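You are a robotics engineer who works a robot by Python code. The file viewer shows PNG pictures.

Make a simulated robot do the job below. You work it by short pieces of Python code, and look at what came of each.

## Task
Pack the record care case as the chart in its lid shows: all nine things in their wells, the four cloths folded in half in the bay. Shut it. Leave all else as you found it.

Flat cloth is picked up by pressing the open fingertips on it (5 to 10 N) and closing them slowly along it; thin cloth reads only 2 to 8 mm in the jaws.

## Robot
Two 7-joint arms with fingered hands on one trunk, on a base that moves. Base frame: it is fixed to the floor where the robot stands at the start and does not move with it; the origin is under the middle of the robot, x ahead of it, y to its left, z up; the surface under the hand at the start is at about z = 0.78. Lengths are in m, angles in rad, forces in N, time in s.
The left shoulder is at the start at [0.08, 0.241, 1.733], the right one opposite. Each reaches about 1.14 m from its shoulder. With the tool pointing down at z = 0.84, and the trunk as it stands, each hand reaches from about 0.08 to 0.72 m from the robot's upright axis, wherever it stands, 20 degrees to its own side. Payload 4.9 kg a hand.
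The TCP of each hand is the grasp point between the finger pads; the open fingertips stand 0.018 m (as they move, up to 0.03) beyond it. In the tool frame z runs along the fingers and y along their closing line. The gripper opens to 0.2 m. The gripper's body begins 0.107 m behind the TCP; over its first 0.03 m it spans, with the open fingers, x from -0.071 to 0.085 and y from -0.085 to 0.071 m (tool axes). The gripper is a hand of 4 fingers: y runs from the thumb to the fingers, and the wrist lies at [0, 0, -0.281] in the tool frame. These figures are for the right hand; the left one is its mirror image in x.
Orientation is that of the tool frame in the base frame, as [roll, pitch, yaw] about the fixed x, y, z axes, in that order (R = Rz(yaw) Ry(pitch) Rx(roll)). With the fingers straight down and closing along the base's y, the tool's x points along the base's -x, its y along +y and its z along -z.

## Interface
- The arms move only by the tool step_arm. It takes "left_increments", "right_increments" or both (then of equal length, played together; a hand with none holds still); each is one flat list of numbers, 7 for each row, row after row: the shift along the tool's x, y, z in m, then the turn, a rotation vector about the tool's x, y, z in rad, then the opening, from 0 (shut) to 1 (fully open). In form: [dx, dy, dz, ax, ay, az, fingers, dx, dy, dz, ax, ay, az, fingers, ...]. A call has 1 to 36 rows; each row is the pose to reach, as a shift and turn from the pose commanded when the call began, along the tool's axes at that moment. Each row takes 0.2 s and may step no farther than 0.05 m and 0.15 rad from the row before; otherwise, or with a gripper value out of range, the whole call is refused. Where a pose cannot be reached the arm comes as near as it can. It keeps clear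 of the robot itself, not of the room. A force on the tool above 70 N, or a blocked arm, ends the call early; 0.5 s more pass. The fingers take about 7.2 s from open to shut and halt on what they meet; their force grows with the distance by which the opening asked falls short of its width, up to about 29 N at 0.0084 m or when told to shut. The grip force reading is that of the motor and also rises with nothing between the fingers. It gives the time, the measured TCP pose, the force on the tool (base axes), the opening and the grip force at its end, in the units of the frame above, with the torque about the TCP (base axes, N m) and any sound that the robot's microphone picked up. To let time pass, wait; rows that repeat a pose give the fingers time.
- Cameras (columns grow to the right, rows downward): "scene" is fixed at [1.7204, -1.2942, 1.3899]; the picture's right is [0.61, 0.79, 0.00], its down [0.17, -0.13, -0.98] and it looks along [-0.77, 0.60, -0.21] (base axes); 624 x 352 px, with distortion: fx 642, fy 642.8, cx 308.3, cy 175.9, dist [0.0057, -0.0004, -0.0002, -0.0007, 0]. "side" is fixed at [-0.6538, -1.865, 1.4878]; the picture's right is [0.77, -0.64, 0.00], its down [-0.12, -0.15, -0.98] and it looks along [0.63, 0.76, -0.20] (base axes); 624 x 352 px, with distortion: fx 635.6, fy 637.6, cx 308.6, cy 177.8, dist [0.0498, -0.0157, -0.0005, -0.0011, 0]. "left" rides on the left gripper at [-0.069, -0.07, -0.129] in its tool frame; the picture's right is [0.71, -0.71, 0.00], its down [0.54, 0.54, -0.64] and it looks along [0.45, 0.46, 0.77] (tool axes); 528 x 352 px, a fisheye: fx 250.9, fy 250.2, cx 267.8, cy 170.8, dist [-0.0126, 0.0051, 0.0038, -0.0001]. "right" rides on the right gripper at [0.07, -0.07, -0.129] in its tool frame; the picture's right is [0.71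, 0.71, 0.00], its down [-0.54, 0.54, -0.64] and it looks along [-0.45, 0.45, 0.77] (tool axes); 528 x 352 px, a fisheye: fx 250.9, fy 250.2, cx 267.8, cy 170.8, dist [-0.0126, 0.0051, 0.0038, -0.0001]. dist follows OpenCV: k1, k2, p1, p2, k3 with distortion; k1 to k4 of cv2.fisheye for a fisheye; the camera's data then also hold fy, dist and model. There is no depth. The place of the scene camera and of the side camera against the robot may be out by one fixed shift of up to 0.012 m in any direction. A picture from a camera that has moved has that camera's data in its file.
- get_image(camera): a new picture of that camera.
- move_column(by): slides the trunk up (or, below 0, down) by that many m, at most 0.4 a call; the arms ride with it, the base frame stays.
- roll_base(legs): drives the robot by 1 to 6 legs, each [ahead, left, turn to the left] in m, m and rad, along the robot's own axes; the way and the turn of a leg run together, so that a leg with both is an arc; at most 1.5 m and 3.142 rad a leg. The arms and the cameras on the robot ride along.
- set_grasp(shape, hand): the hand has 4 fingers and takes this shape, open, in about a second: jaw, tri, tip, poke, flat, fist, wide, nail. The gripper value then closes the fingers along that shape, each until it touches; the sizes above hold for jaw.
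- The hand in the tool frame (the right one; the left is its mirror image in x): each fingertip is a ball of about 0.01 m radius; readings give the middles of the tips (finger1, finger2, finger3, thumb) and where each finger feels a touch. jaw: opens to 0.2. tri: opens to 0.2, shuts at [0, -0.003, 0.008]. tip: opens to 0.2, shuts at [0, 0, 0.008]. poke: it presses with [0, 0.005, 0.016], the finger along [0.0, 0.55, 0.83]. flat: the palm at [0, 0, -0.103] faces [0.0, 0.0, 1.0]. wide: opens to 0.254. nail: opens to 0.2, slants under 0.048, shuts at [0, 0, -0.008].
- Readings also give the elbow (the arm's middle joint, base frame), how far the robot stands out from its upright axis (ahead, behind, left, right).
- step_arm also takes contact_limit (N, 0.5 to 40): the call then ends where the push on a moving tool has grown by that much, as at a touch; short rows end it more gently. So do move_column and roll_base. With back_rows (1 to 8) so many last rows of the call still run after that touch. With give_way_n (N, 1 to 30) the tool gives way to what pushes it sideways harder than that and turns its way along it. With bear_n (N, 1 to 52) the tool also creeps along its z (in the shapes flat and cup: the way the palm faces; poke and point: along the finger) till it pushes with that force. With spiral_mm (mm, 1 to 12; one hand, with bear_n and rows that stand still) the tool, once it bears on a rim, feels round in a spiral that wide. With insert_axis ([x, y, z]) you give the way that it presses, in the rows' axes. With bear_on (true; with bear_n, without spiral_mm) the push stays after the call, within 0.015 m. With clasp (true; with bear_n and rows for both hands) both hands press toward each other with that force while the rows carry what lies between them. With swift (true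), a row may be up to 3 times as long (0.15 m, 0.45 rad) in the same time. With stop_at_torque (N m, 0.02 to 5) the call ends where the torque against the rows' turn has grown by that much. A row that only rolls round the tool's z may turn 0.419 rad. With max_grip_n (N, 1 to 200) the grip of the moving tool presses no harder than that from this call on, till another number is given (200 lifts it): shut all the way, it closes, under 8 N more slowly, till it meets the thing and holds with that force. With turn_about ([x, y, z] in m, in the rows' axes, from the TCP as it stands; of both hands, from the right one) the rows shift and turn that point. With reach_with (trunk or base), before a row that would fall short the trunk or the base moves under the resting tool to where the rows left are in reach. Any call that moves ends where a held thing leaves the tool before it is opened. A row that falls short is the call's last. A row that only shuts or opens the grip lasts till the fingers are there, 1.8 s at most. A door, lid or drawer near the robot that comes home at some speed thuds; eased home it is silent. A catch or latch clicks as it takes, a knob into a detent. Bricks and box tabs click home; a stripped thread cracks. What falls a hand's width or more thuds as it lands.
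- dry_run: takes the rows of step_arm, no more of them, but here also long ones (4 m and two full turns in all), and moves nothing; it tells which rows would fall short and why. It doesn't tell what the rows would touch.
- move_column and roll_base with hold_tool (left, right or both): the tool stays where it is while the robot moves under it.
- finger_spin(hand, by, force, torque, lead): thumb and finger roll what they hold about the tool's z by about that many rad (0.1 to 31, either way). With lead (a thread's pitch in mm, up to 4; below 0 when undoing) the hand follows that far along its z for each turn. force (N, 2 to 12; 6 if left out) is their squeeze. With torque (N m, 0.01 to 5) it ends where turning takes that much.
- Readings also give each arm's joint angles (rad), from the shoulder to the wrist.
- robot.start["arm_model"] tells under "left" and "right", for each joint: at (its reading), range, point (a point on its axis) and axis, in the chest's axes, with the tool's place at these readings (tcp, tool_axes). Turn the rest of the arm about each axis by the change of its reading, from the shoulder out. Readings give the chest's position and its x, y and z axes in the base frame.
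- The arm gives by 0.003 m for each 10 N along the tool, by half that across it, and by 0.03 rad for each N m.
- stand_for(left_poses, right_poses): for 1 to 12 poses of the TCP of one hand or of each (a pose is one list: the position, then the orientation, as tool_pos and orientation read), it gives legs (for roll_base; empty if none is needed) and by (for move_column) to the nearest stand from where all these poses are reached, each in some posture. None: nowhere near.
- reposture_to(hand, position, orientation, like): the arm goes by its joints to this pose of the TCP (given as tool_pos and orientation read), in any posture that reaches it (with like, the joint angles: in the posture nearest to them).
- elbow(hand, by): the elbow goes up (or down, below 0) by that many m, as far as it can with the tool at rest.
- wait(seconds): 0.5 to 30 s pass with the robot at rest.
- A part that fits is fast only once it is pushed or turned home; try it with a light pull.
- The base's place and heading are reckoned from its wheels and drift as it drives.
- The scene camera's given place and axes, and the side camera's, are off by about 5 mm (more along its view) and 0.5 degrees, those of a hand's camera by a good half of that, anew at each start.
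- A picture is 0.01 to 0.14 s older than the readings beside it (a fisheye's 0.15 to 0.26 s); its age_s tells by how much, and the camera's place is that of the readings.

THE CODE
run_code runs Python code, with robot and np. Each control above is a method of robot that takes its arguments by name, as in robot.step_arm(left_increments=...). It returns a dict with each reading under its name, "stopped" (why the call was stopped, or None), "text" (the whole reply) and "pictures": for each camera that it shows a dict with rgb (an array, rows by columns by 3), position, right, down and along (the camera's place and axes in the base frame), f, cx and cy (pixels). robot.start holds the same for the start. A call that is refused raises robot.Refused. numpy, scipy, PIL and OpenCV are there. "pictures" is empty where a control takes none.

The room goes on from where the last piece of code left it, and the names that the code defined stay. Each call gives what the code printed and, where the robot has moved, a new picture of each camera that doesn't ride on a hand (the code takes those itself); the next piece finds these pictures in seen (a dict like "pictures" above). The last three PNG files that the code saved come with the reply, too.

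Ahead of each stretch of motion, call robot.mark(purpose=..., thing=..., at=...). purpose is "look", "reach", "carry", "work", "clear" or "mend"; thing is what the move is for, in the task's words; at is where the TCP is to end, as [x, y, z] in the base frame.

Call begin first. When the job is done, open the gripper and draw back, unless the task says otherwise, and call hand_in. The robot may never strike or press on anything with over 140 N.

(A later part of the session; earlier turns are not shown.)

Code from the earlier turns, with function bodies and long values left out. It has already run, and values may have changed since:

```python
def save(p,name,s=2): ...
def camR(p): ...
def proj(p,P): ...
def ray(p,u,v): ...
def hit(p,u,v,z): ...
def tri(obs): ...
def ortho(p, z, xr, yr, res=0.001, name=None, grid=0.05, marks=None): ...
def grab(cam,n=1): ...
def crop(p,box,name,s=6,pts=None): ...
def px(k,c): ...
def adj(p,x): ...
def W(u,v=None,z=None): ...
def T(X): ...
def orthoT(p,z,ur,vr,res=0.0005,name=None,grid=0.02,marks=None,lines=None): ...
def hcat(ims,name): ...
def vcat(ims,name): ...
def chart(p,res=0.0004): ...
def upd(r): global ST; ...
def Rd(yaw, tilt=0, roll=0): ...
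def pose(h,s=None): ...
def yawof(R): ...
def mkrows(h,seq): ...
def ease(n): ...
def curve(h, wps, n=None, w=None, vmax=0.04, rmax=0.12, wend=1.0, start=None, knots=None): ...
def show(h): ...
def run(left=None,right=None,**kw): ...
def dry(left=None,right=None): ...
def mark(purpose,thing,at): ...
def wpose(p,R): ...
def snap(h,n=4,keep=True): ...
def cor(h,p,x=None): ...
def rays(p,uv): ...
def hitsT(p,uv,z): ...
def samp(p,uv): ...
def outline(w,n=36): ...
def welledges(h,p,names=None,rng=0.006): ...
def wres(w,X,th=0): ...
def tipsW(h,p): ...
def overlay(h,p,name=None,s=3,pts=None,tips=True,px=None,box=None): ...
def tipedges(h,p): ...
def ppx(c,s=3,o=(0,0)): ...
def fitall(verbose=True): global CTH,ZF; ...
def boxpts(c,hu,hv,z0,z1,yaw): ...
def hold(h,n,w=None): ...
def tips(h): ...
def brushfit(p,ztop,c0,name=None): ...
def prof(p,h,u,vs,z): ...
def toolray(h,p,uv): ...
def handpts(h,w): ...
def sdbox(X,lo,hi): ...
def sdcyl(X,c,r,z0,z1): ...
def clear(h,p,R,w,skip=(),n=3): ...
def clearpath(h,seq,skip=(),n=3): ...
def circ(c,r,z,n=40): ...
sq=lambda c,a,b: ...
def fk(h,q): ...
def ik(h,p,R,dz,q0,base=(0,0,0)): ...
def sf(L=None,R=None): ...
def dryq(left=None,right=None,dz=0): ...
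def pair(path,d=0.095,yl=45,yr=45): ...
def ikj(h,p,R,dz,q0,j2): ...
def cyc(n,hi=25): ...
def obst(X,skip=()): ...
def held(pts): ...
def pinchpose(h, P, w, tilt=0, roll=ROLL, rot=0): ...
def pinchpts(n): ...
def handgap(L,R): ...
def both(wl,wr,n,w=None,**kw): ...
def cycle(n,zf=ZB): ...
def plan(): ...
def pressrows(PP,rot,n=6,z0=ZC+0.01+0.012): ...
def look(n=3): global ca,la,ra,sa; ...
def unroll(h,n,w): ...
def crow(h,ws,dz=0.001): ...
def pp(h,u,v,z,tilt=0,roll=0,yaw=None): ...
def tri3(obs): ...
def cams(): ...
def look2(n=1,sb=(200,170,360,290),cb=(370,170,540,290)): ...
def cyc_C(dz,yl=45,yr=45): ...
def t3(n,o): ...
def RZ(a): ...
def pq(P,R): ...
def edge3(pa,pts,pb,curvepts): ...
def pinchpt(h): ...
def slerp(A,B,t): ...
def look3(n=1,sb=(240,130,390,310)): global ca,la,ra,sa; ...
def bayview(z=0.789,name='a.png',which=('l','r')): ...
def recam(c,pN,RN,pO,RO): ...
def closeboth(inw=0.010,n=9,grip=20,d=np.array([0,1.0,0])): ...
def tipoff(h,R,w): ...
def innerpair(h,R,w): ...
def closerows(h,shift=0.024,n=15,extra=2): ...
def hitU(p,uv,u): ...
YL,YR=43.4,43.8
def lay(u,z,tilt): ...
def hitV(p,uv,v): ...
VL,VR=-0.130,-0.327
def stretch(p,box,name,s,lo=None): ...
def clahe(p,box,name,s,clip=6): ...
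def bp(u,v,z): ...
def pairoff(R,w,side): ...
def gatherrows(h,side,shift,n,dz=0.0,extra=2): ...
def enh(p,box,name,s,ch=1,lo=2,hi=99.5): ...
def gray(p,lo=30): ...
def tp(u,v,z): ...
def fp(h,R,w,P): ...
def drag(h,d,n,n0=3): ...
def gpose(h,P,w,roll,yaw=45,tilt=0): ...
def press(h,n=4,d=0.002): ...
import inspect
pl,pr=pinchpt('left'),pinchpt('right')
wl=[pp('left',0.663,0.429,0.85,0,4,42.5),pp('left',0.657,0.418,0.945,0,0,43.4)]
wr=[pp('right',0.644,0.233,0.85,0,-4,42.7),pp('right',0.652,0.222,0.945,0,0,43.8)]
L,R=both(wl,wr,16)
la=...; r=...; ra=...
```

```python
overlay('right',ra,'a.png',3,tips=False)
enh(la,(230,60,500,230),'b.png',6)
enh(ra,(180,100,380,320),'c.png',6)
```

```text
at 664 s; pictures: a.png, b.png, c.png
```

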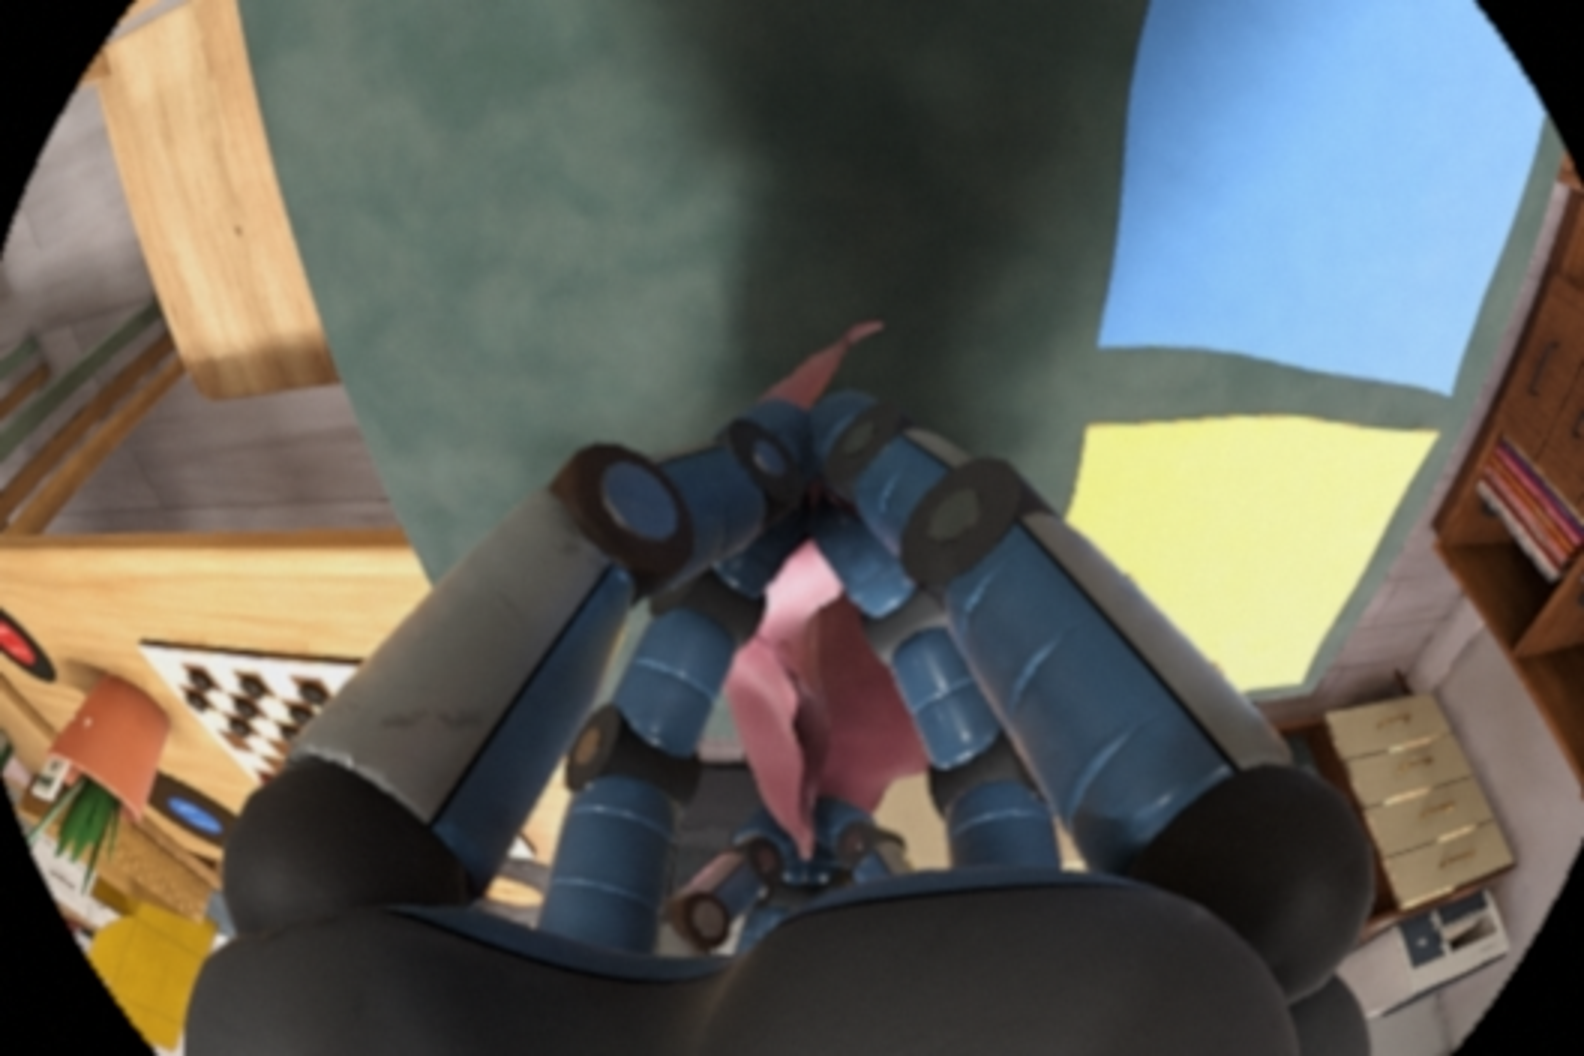

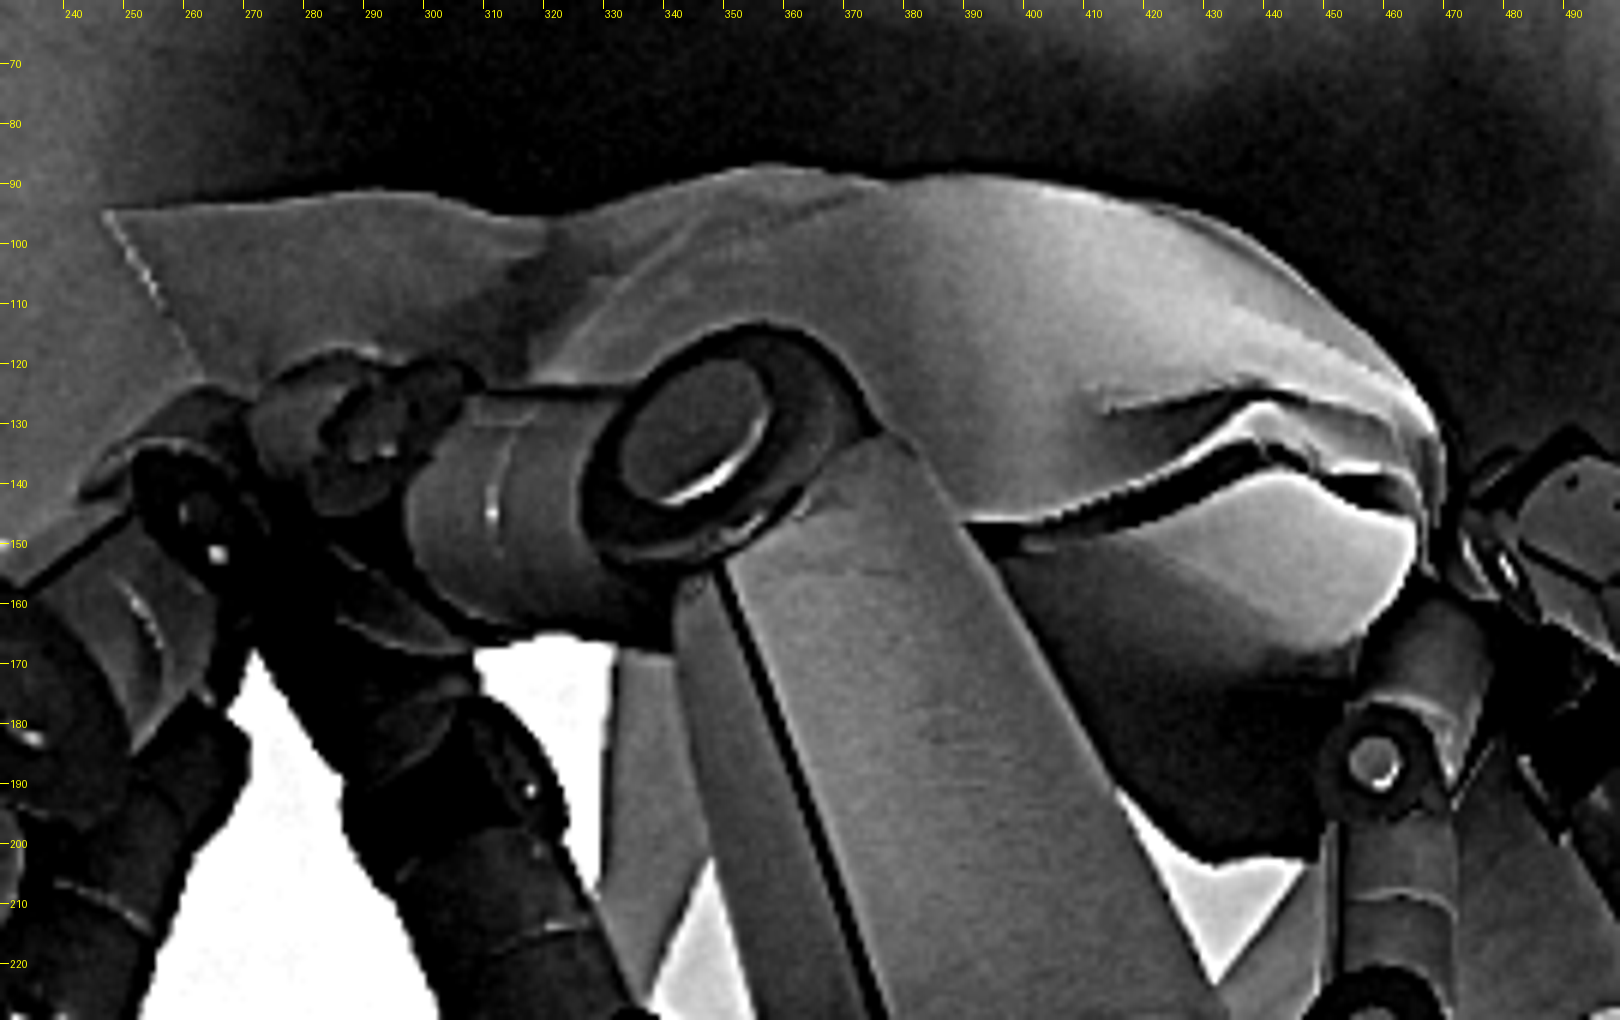

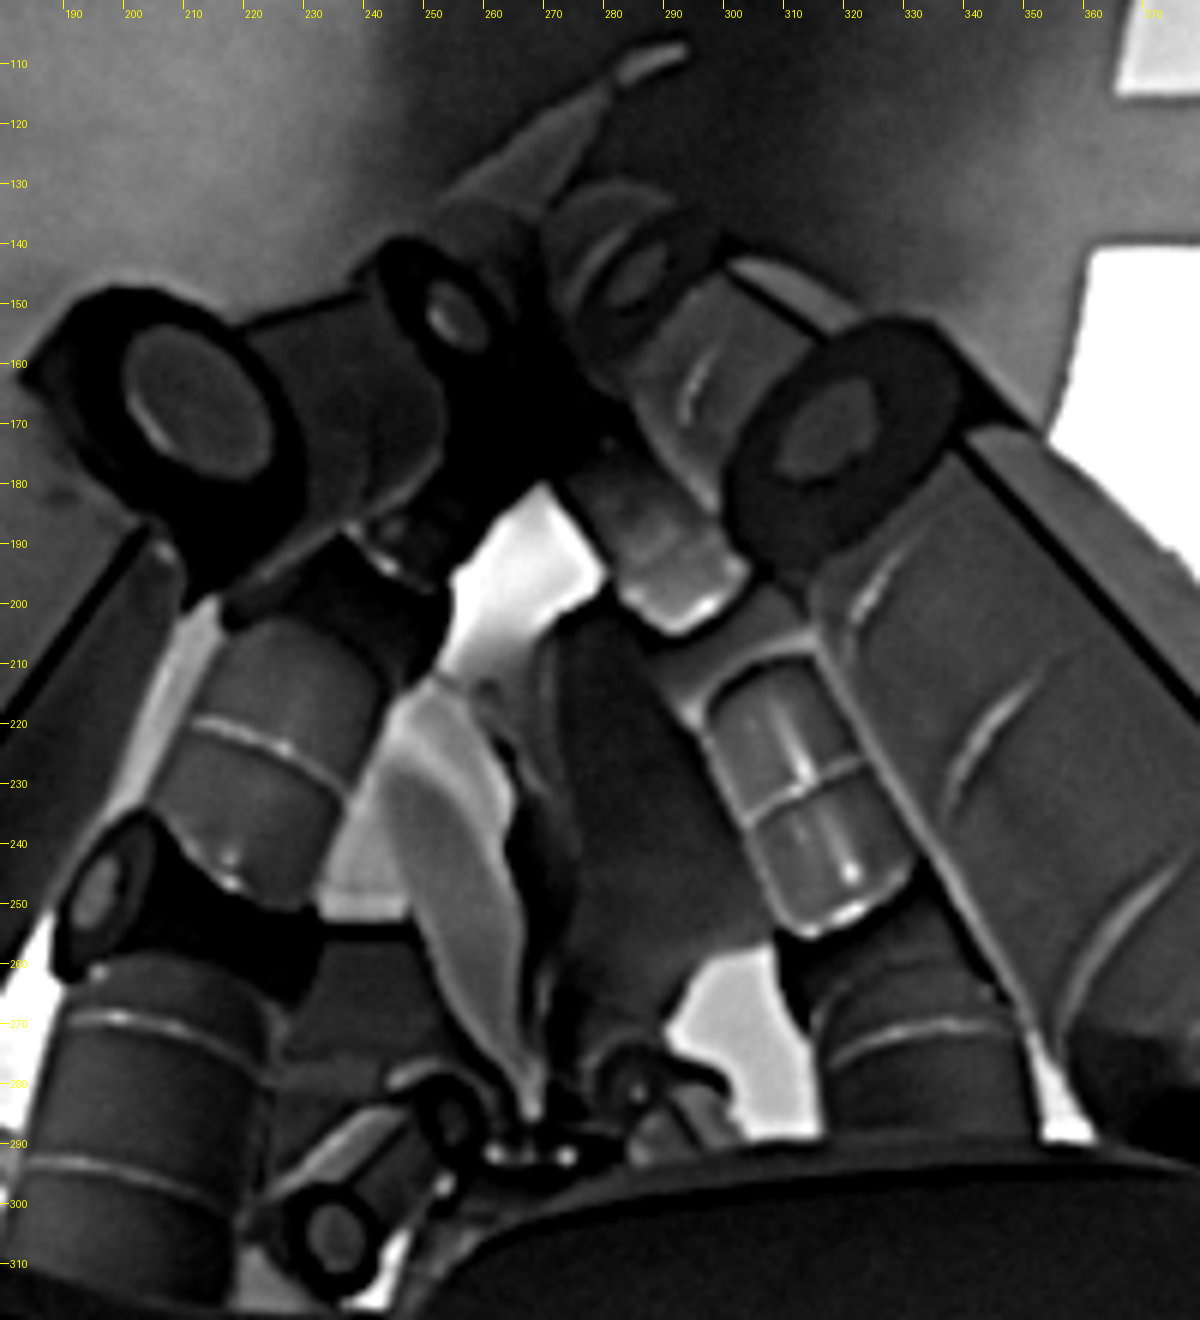

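```python
cl,cr,cs,cc=cams()
print('far-left',tri3([(cl,(247,95)),(cc,(525.3,238))]))
print('far-right',tri3([(cr,(294,107)),(cc,(450.3,233))]))
for px in [(238.5,202),(248,212),(257,217),(267,222),(272,213)]:
    print(px,[np.round(hitV(cs,[px],v),3).tolist() for v in (0.2,0.3,0.43)])
for px in [(450,233),(465,244),(485,248),(500,245),(525,238)]:
    print(px,[np.round(hitU(cc,[px],u),3).tolist() for u in (0.63,0.66,0.68)])
print(tri3([(cl,(431,203)),(cs,(248,212))]),tri3([(cl,(431,203)),(cs,(238.5,202))]))
print(tri3([(cr,(308,257)),(cs,(248,212))]),tri3([(cr,(308,257)),(cs,(238.5,202))]))
sa=grab('side',8); crop(sa,(228,175,288,235),'a.png',16)
```

```text
far-left (array([0.6693, 0.4456, 0.8474]), [0.0121, 0.0121])
far-right (array([0.6281, 0.2243, 0.8722]), [0.0033, 0.0033])
(238.5, 202) [[[0.527, 0.2, 0.949]], [[0.554, 0.3, 0.925]], [[0.588, 0.43, 0.893]]]
(248, 212) [[[0.562, 0.2, 0.909]], [[0.59, 0.3, 0.882]], [[0.626, 0.43, 0.848]]]
(257, 217) [[[0.596, 0.2, 0.886]], [[0.626, 0.3, 0.859]], [[0.664, 0.43, 0.823]]]
(267, 222) [[[0.635, 0.2, 0.864]], [[0.666, 0.3, 0.835]], [[0.706, 0.43, 0.798]]]
(272, 213) [[[0.655, 0.2, 0.896]], [[0.687, 0.3, 0.869]], [[0.728, 0.43, 0.834]]]
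(450, 233) [[[0.63, 0.226, 0.874]], [[0.66, 0.206, 0.885]], [[0.68, 0.193, 0.892]]]
(465, 244) [[[0.63, 0.278, 0.836]], [[0.66, 0.257, 0.848]], [[0.68, 0.243, 0.855]]]
(485, 248) [[[0.63, 0.348, 0.815]], [[0.66, 0.326, 0.827]], [[0.68, 0.311, 0.835]]]
(500, 245) [[[0.63, 0.401, 0.817]], [[0.66, 0.378, 0.829]], [[0.68, 0.362, 0.837]]]
(525, 238) [[[0.63, 0.493, 0.826]], [[0.66, 0.468, 0.838]], [[0.68, 0.451, 0.846]]]
(array([0.562 , 0.2226, 0.9073]), [0.0077, 0.0077]) (array([0.5526, 0.2402, 0.9287]), [0.017, 0.017])
(array([0.6122, 0.4429, 0.8682]), [0.0278, 0.0278]) (array([0.5959, 0.4615, 0.8847]), [0.0001, 0.0001])
at 664 s; pictures: a.png
```

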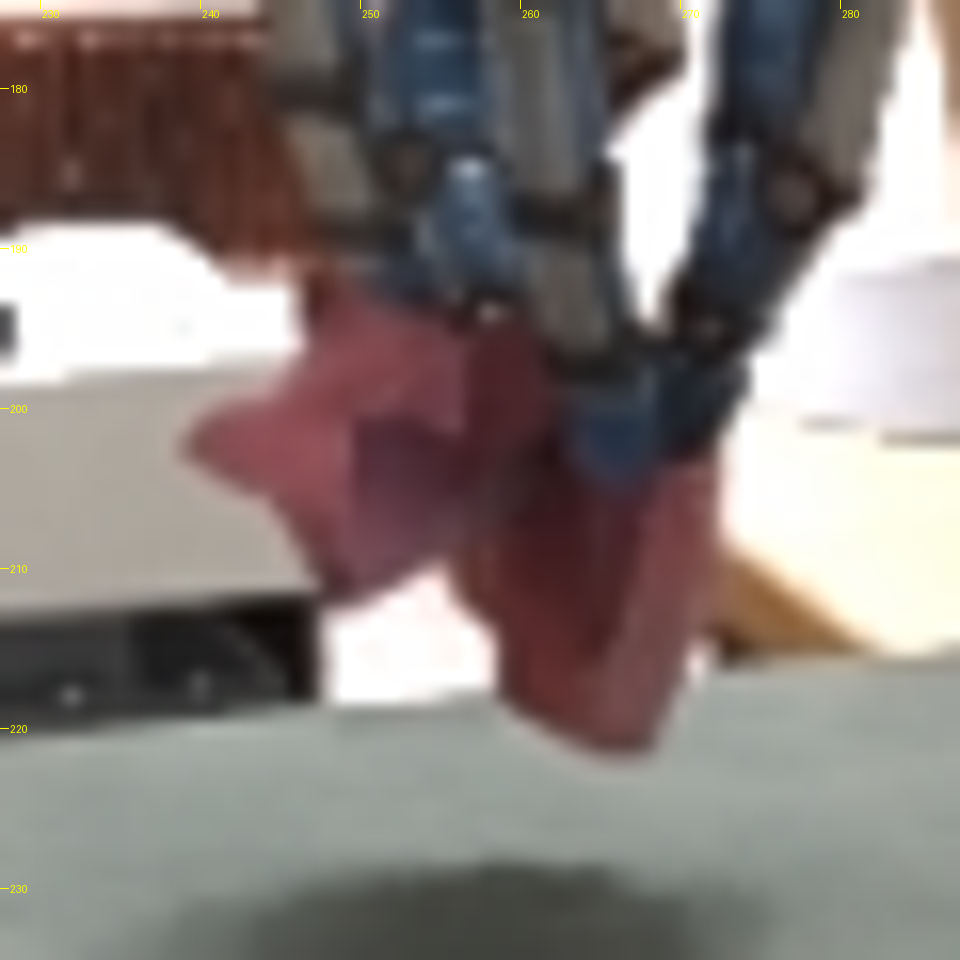

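```python
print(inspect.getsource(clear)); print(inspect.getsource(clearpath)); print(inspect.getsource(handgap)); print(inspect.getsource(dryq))
VL,VR=-0.134,-0.328
for u,z,t in [(0.66,0.87,0),(0.68,0.85,0),(0.69,0.84,0),(0.70,0.84,0),(0.70,0.84,5),(0.71,0.84,8),(0.68,0.84,-5),(0.67,0.84,-10)]:
    l,r_=lay(u,z,t)
    print(u,z,t,clearpath('left',[(l[0],l[1],0.0)]),clearpath('right',[(r_[0],r_[1],0.0)]))
```

```text
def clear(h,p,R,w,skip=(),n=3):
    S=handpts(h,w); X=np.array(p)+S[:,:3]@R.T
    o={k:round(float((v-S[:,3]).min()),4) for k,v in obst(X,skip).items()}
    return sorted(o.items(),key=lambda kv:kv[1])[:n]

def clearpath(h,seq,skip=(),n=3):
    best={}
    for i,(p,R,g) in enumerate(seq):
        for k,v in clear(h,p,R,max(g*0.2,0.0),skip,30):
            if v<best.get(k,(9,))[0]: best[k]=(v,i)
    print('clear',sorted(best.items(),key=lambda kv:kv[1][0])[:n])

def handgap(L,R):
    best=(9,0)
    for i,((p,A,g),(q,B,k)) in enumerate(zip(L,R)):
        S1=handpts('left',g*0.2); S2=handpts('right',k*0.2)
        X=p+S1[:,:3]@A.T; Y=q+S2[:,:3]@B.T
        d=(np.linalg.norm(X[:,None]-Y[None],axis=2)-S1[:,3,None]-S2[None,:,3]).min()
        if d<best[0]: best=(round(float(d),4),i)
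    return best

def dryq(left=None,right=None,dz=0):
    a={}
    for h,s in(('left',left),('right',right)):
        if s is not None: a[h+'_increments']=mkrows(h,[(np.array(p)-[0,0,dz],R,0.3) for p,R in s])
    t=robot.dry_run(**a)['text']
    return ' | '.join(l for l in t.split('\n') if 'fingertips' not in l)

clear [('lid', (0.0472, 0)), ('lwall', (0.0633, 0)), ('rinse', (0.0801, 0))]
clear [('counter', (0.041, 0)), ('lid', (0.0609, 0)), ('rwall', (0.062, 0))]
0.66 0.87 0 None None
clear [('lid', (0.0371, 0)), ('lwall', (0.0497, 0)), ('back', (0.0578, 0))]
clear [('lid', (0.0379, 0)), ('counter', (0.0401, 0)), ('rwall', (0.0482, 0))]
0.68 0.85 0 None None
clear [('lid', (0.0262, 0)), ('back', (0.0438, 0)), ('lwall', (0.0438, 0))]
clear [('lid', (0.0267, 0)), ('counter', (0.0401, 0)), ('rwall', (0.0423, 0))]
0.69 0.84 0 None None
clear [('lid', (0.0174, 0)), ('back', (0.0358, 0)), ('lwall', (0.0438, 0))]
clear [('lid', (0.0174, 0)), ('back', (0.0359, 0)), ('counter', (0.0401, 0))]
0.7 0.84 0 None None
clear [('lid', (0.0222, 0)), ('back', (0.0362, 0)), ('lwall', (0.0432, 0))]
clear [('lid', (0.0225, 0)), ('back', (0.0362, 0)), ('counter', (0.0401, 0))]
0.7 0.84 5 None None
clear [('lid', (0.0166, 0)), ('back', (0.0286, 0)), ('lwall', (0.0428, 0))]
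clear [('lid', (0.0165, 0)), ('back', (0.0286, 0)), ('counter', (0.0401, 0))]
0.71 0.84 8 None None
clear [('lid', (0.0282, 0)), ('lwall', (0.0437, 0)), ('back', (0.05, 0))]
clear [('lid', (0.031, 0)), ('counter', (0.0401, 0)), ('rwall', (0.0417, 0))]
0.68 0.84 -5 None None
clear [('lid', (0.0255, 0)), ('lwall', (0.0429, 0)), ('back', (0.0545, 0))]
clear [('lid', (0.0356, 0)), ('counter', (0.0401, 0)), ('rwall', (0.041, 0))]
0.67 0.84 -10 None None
at 664 s; pictures: none, as the robot has not moved
```

```python
VL,VR=-0.133,-0.329
l,r_=lay(0.622,0.925,0)
wl=[pp('left',0.657,0.30,0.958,0,0,43.4),pp('left',0.652,0.0,0.962,0,0,43.4),pp('left',0.638,-0.115,0.952,0,0,43.4),l]
wr=[pp('right',0.653,0.104,0.958,0,0,43.8),pp('right',0.652,-0.196,0.962,0,0,43.8),pp('right',0.638,-0.311,0.952,0,0,43.8),r_]
L,R=both(wl,wr,28)
clearpath('left',L); clearpath('right',R); print(handgap(L,R),len(L))
print(np.round([np.linalg.norm(a[0]-b[0]) for a,b in zip(L,R)],4))
r=dry(L,R)
if 'every row is in reach' in r['text']:
    mark('carry','pink cloth to the bay',l[0])
    r=run(L,R)
    robot.wait(seconds=0.5)
    look3(2)
```

```text
clear [('lid', (0.0425, 20)), ('wash', (0.0819, 27)), ('rinse', (0.0876, 27))]
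clear [('counter', (0.0777, 27)), ('lid', (0.0826, 15)), ('weight', (0.1014, 27))]
(0.0753, 27) 28
[0.1964 0.1964 0.1965 0.1965 0.1965 0.1965 0.1965 0.1965 0.1965 0.1965
 0.1965 0.1965 0.1964 0.1964 0.1963 0.1963 0.1963 0.1962 0.1962 0.1962
 0.1961 0.1961 0.1961 0.196  0.196  0.196  0.196  0.196 ]
every row is in reach
left fingertips at the last pose, as now bent (base frame): [[0.559, -0.322, 0.924], [0.548, -0.314, 0.923], [0.538, -0.33, 0.926], [0.56, -0.335, 0.927]]
right fingertips at the last pose, as now bent (base frame): [[0.481, -0.506, 0.917], [0.483, -0.489, 0.923], [0.5, -0.499, 0.921], [0.493, -0.51, 0.919]]
t 671.7 stopped: None ["left joints allow a turn about the tool's z of: [6.283, -0.698]", "right joints allow a turn about the tool's z of: [4.887, -1.571]"]
left T [ 0.6238 -0.1333  0.9354] yaw 43.6 z [ 0.006 -0.002 -1.   ] w 0.0053 gf 11.9 F [-0.9 -0.5  1. ] tq [ 0.26 -0.04  0.04] q [-1.485, 1.285, 1.593, 1.243, -1.299, -1.45, 2.243]
right T [ 0.6234 -0.3295  0.9294] yaw 44.1 z [-0.001  0.008 -1.   ] w 0.0 gf 12.2 F [0.1 1.  0.4] tq [-0.14  0.1  -0.12] q [1.576, 1.347, -1.873, 2.046, 1.23, -1.408, -1.496]
at 672 s; pictures: scene, side, a.png, b.png, c.png
```

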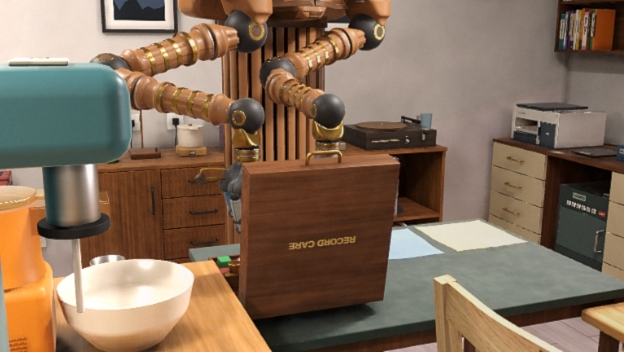

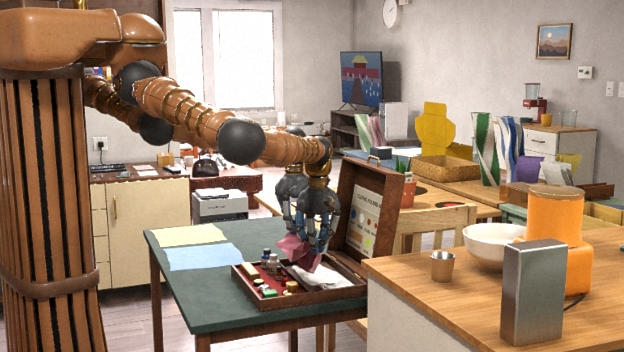

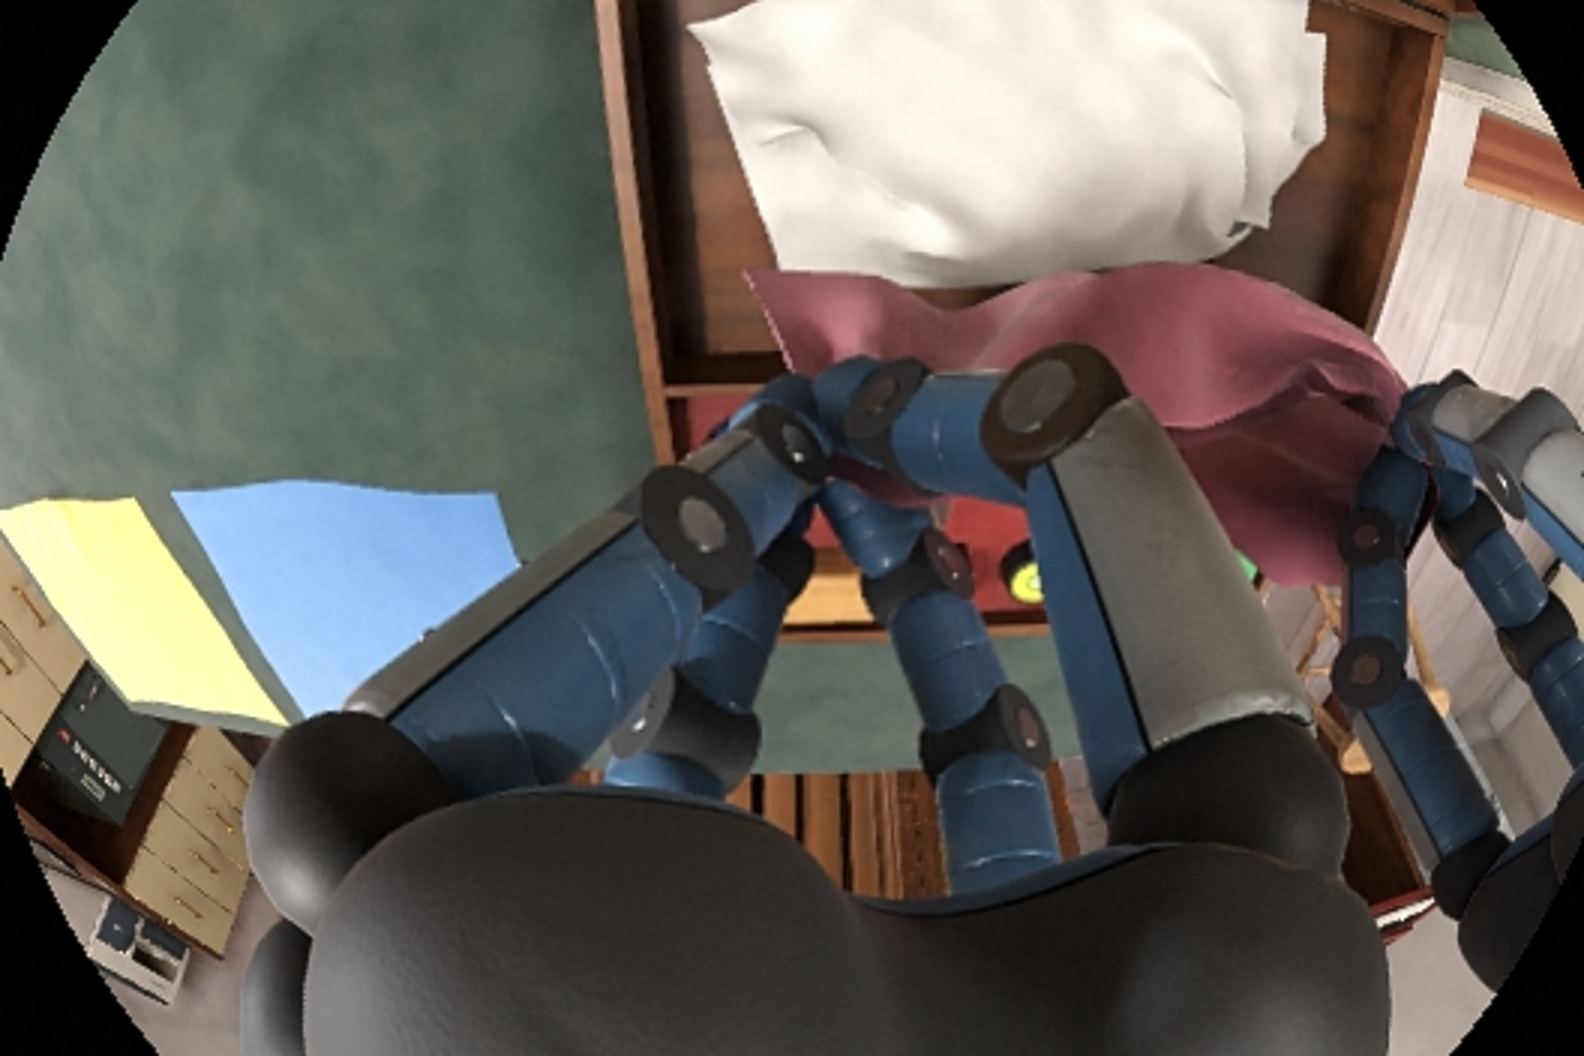

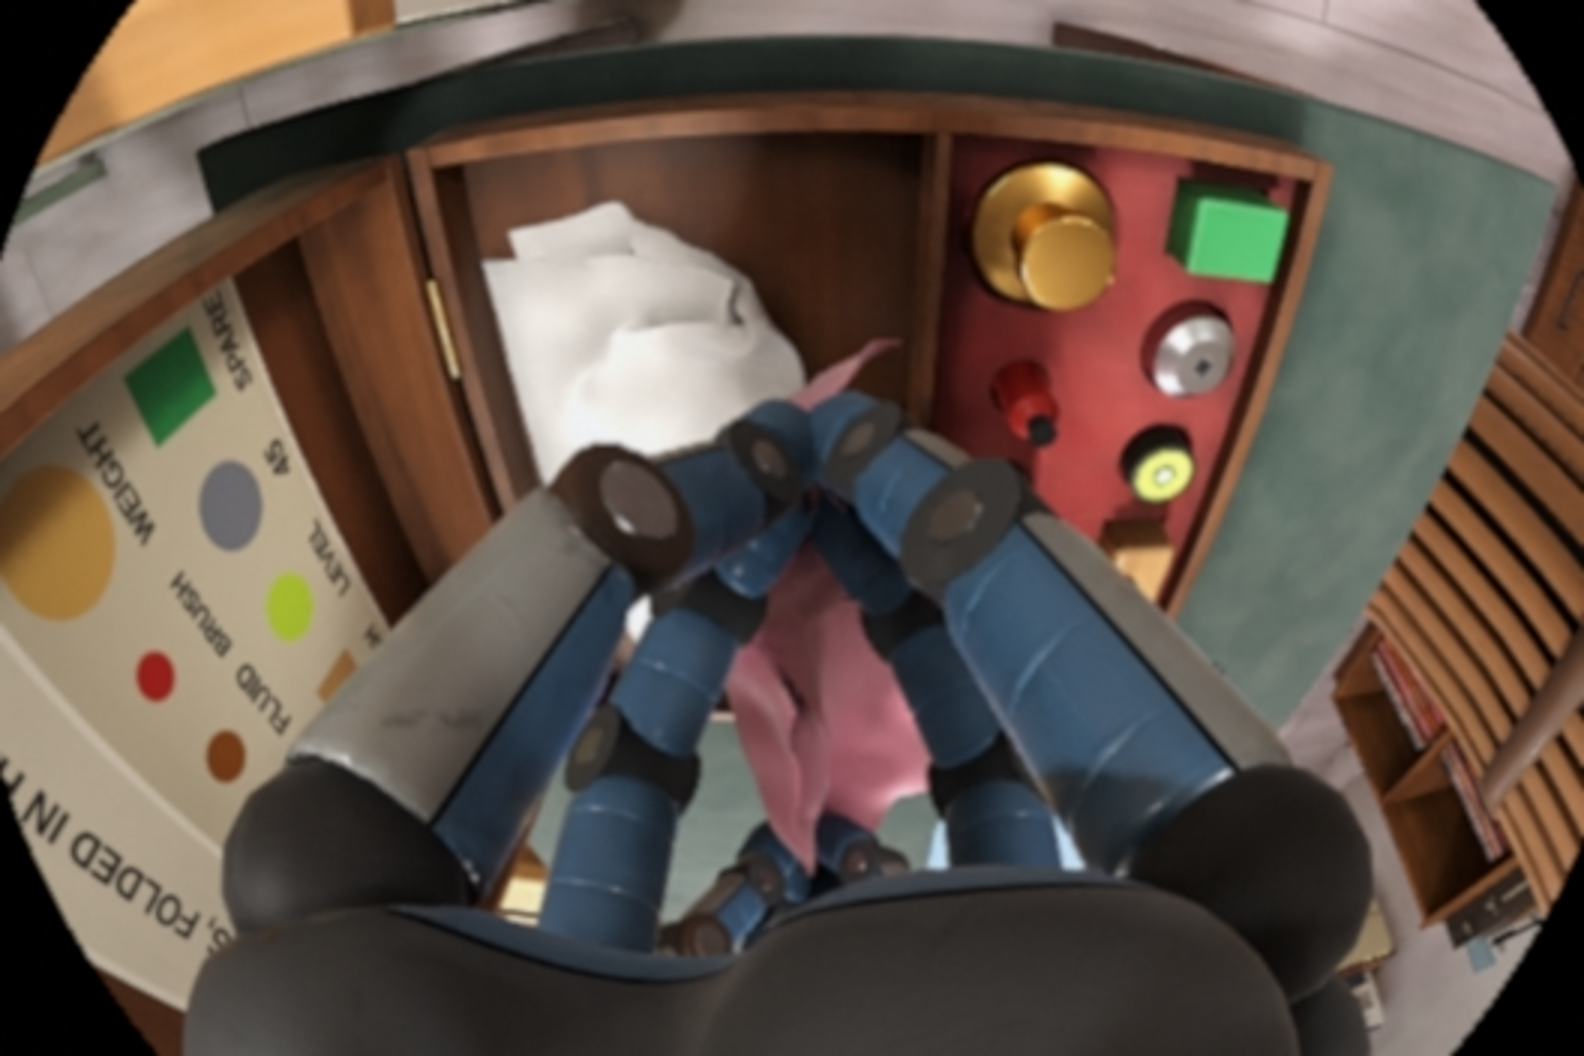

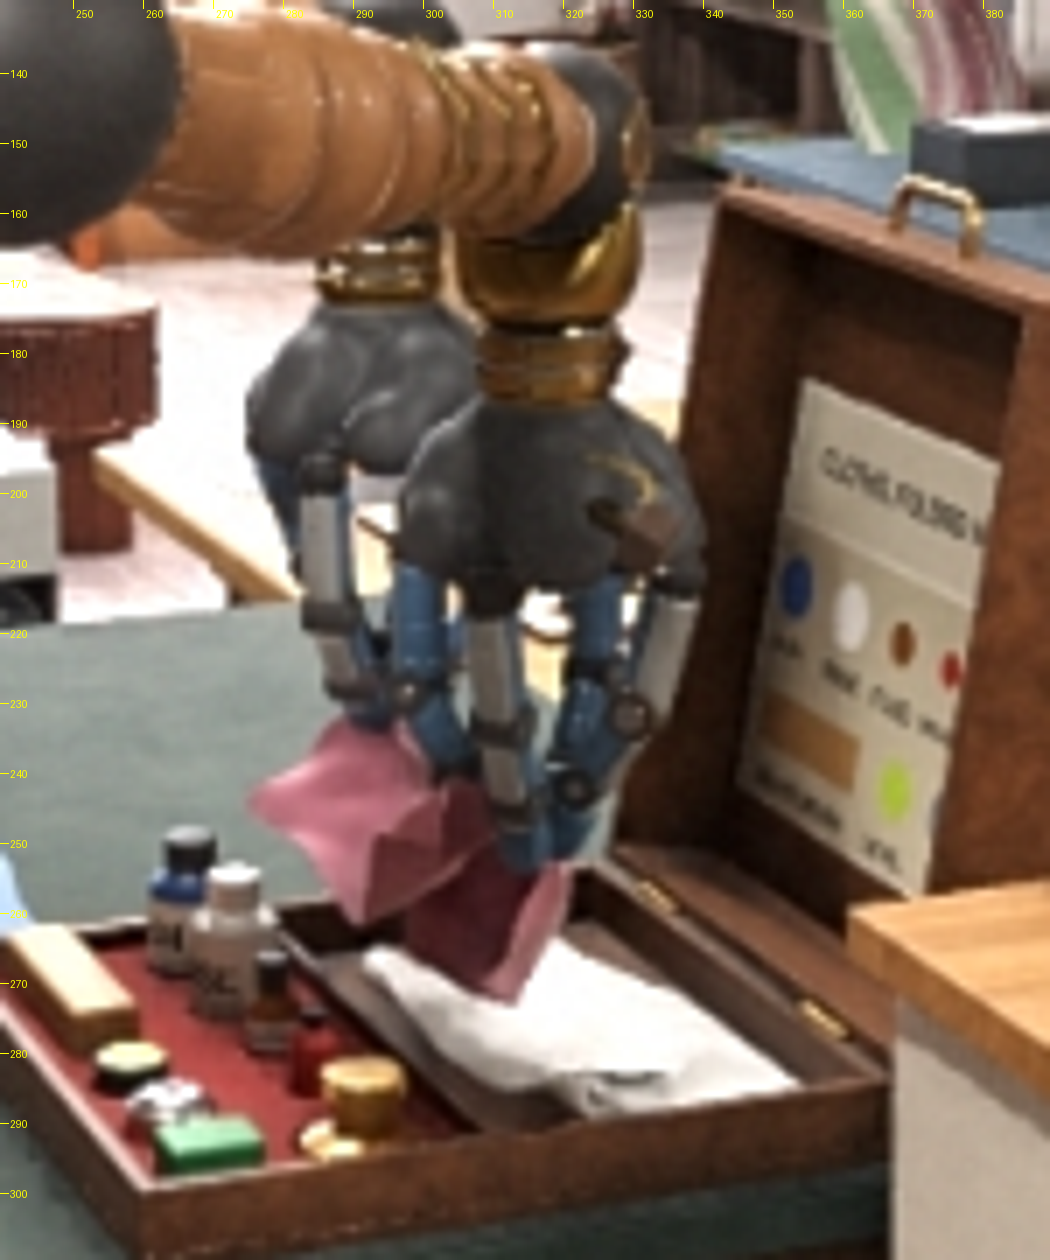

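```python
path=[(0.621,0.905),(0.632,0.888),(0.655,0.868),(0.675,0.853)]
wl=[lay(u,z,0)[0] for u,z in path]; wr=[lay(u,z+0.002,0)[1] for u,z in path]
L,R=both(wl,wr,14)
clearpath('left',L); clearpath('right',R)
r=dry(L,R)
if 'every row is in reach' in r['text']:
    mark('work','pink cloth: fold into the bay',lay(0.70,0.835,0)[0][0])
    r=run(L,R)
    robot.wait(seconds=0.5)
    look3(2)
```

```text
clear [('lid', (0.0396, 13)), ('lwall', (0.0508, 13)), ('back', (0.0636, 13))]
clear [('counter', (0.0391, 11)), ('lid', (0.0434, 13)), ('rwall', (0.0506, 13))]
every row is in reach
left fingertips at the last pose, as now bent (base frame): [[0.608, -0.338, 0.85], [0.597, -0.329, 0.849], [0.587, -0.345, 0.852], [0.608, -0.351, 0.853]]
right fingertips at the last pose, as now bent (base frame): [[0.53, -0.522, 0.851], [0.534, -0.504, 0.857], [0.55, -0.515, 0.855], [0.543, -0.526, 0.854]]
t 675.7 stopped: None ["left joints allow a turn about the tool's z of: [5.585, -0.524]", "right joints allow a turn about the tool's z of: [5.236, -1.571]"]
left T [ 0.6756 -0.1332  0.8605] yaw 43.5 z [-0.003 -0.005 -1.   ] w 0.0053 gf 11.9 F [-0.4  0.2  2.1] tq [-0.09  0.05  0.14] q [-1.281, 1.213, 1.564, 0.881, -1.278, -1.349, 2.382]
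right T [ 0.6751 -0.3286  0.8625] yaw 43.6 z [ 0.002 -0.003 -1.   ] w 0.0 gf 12.2 F [-0.1 -0.   1.1] tq [ 0.03  0.09 -0.2 ] q [1.468, 1.272, -1.911, 1.831, 1.176, -1.333, -1.555]
at 676 s; pictures: scene, side, a.png, b.png, c.png
```

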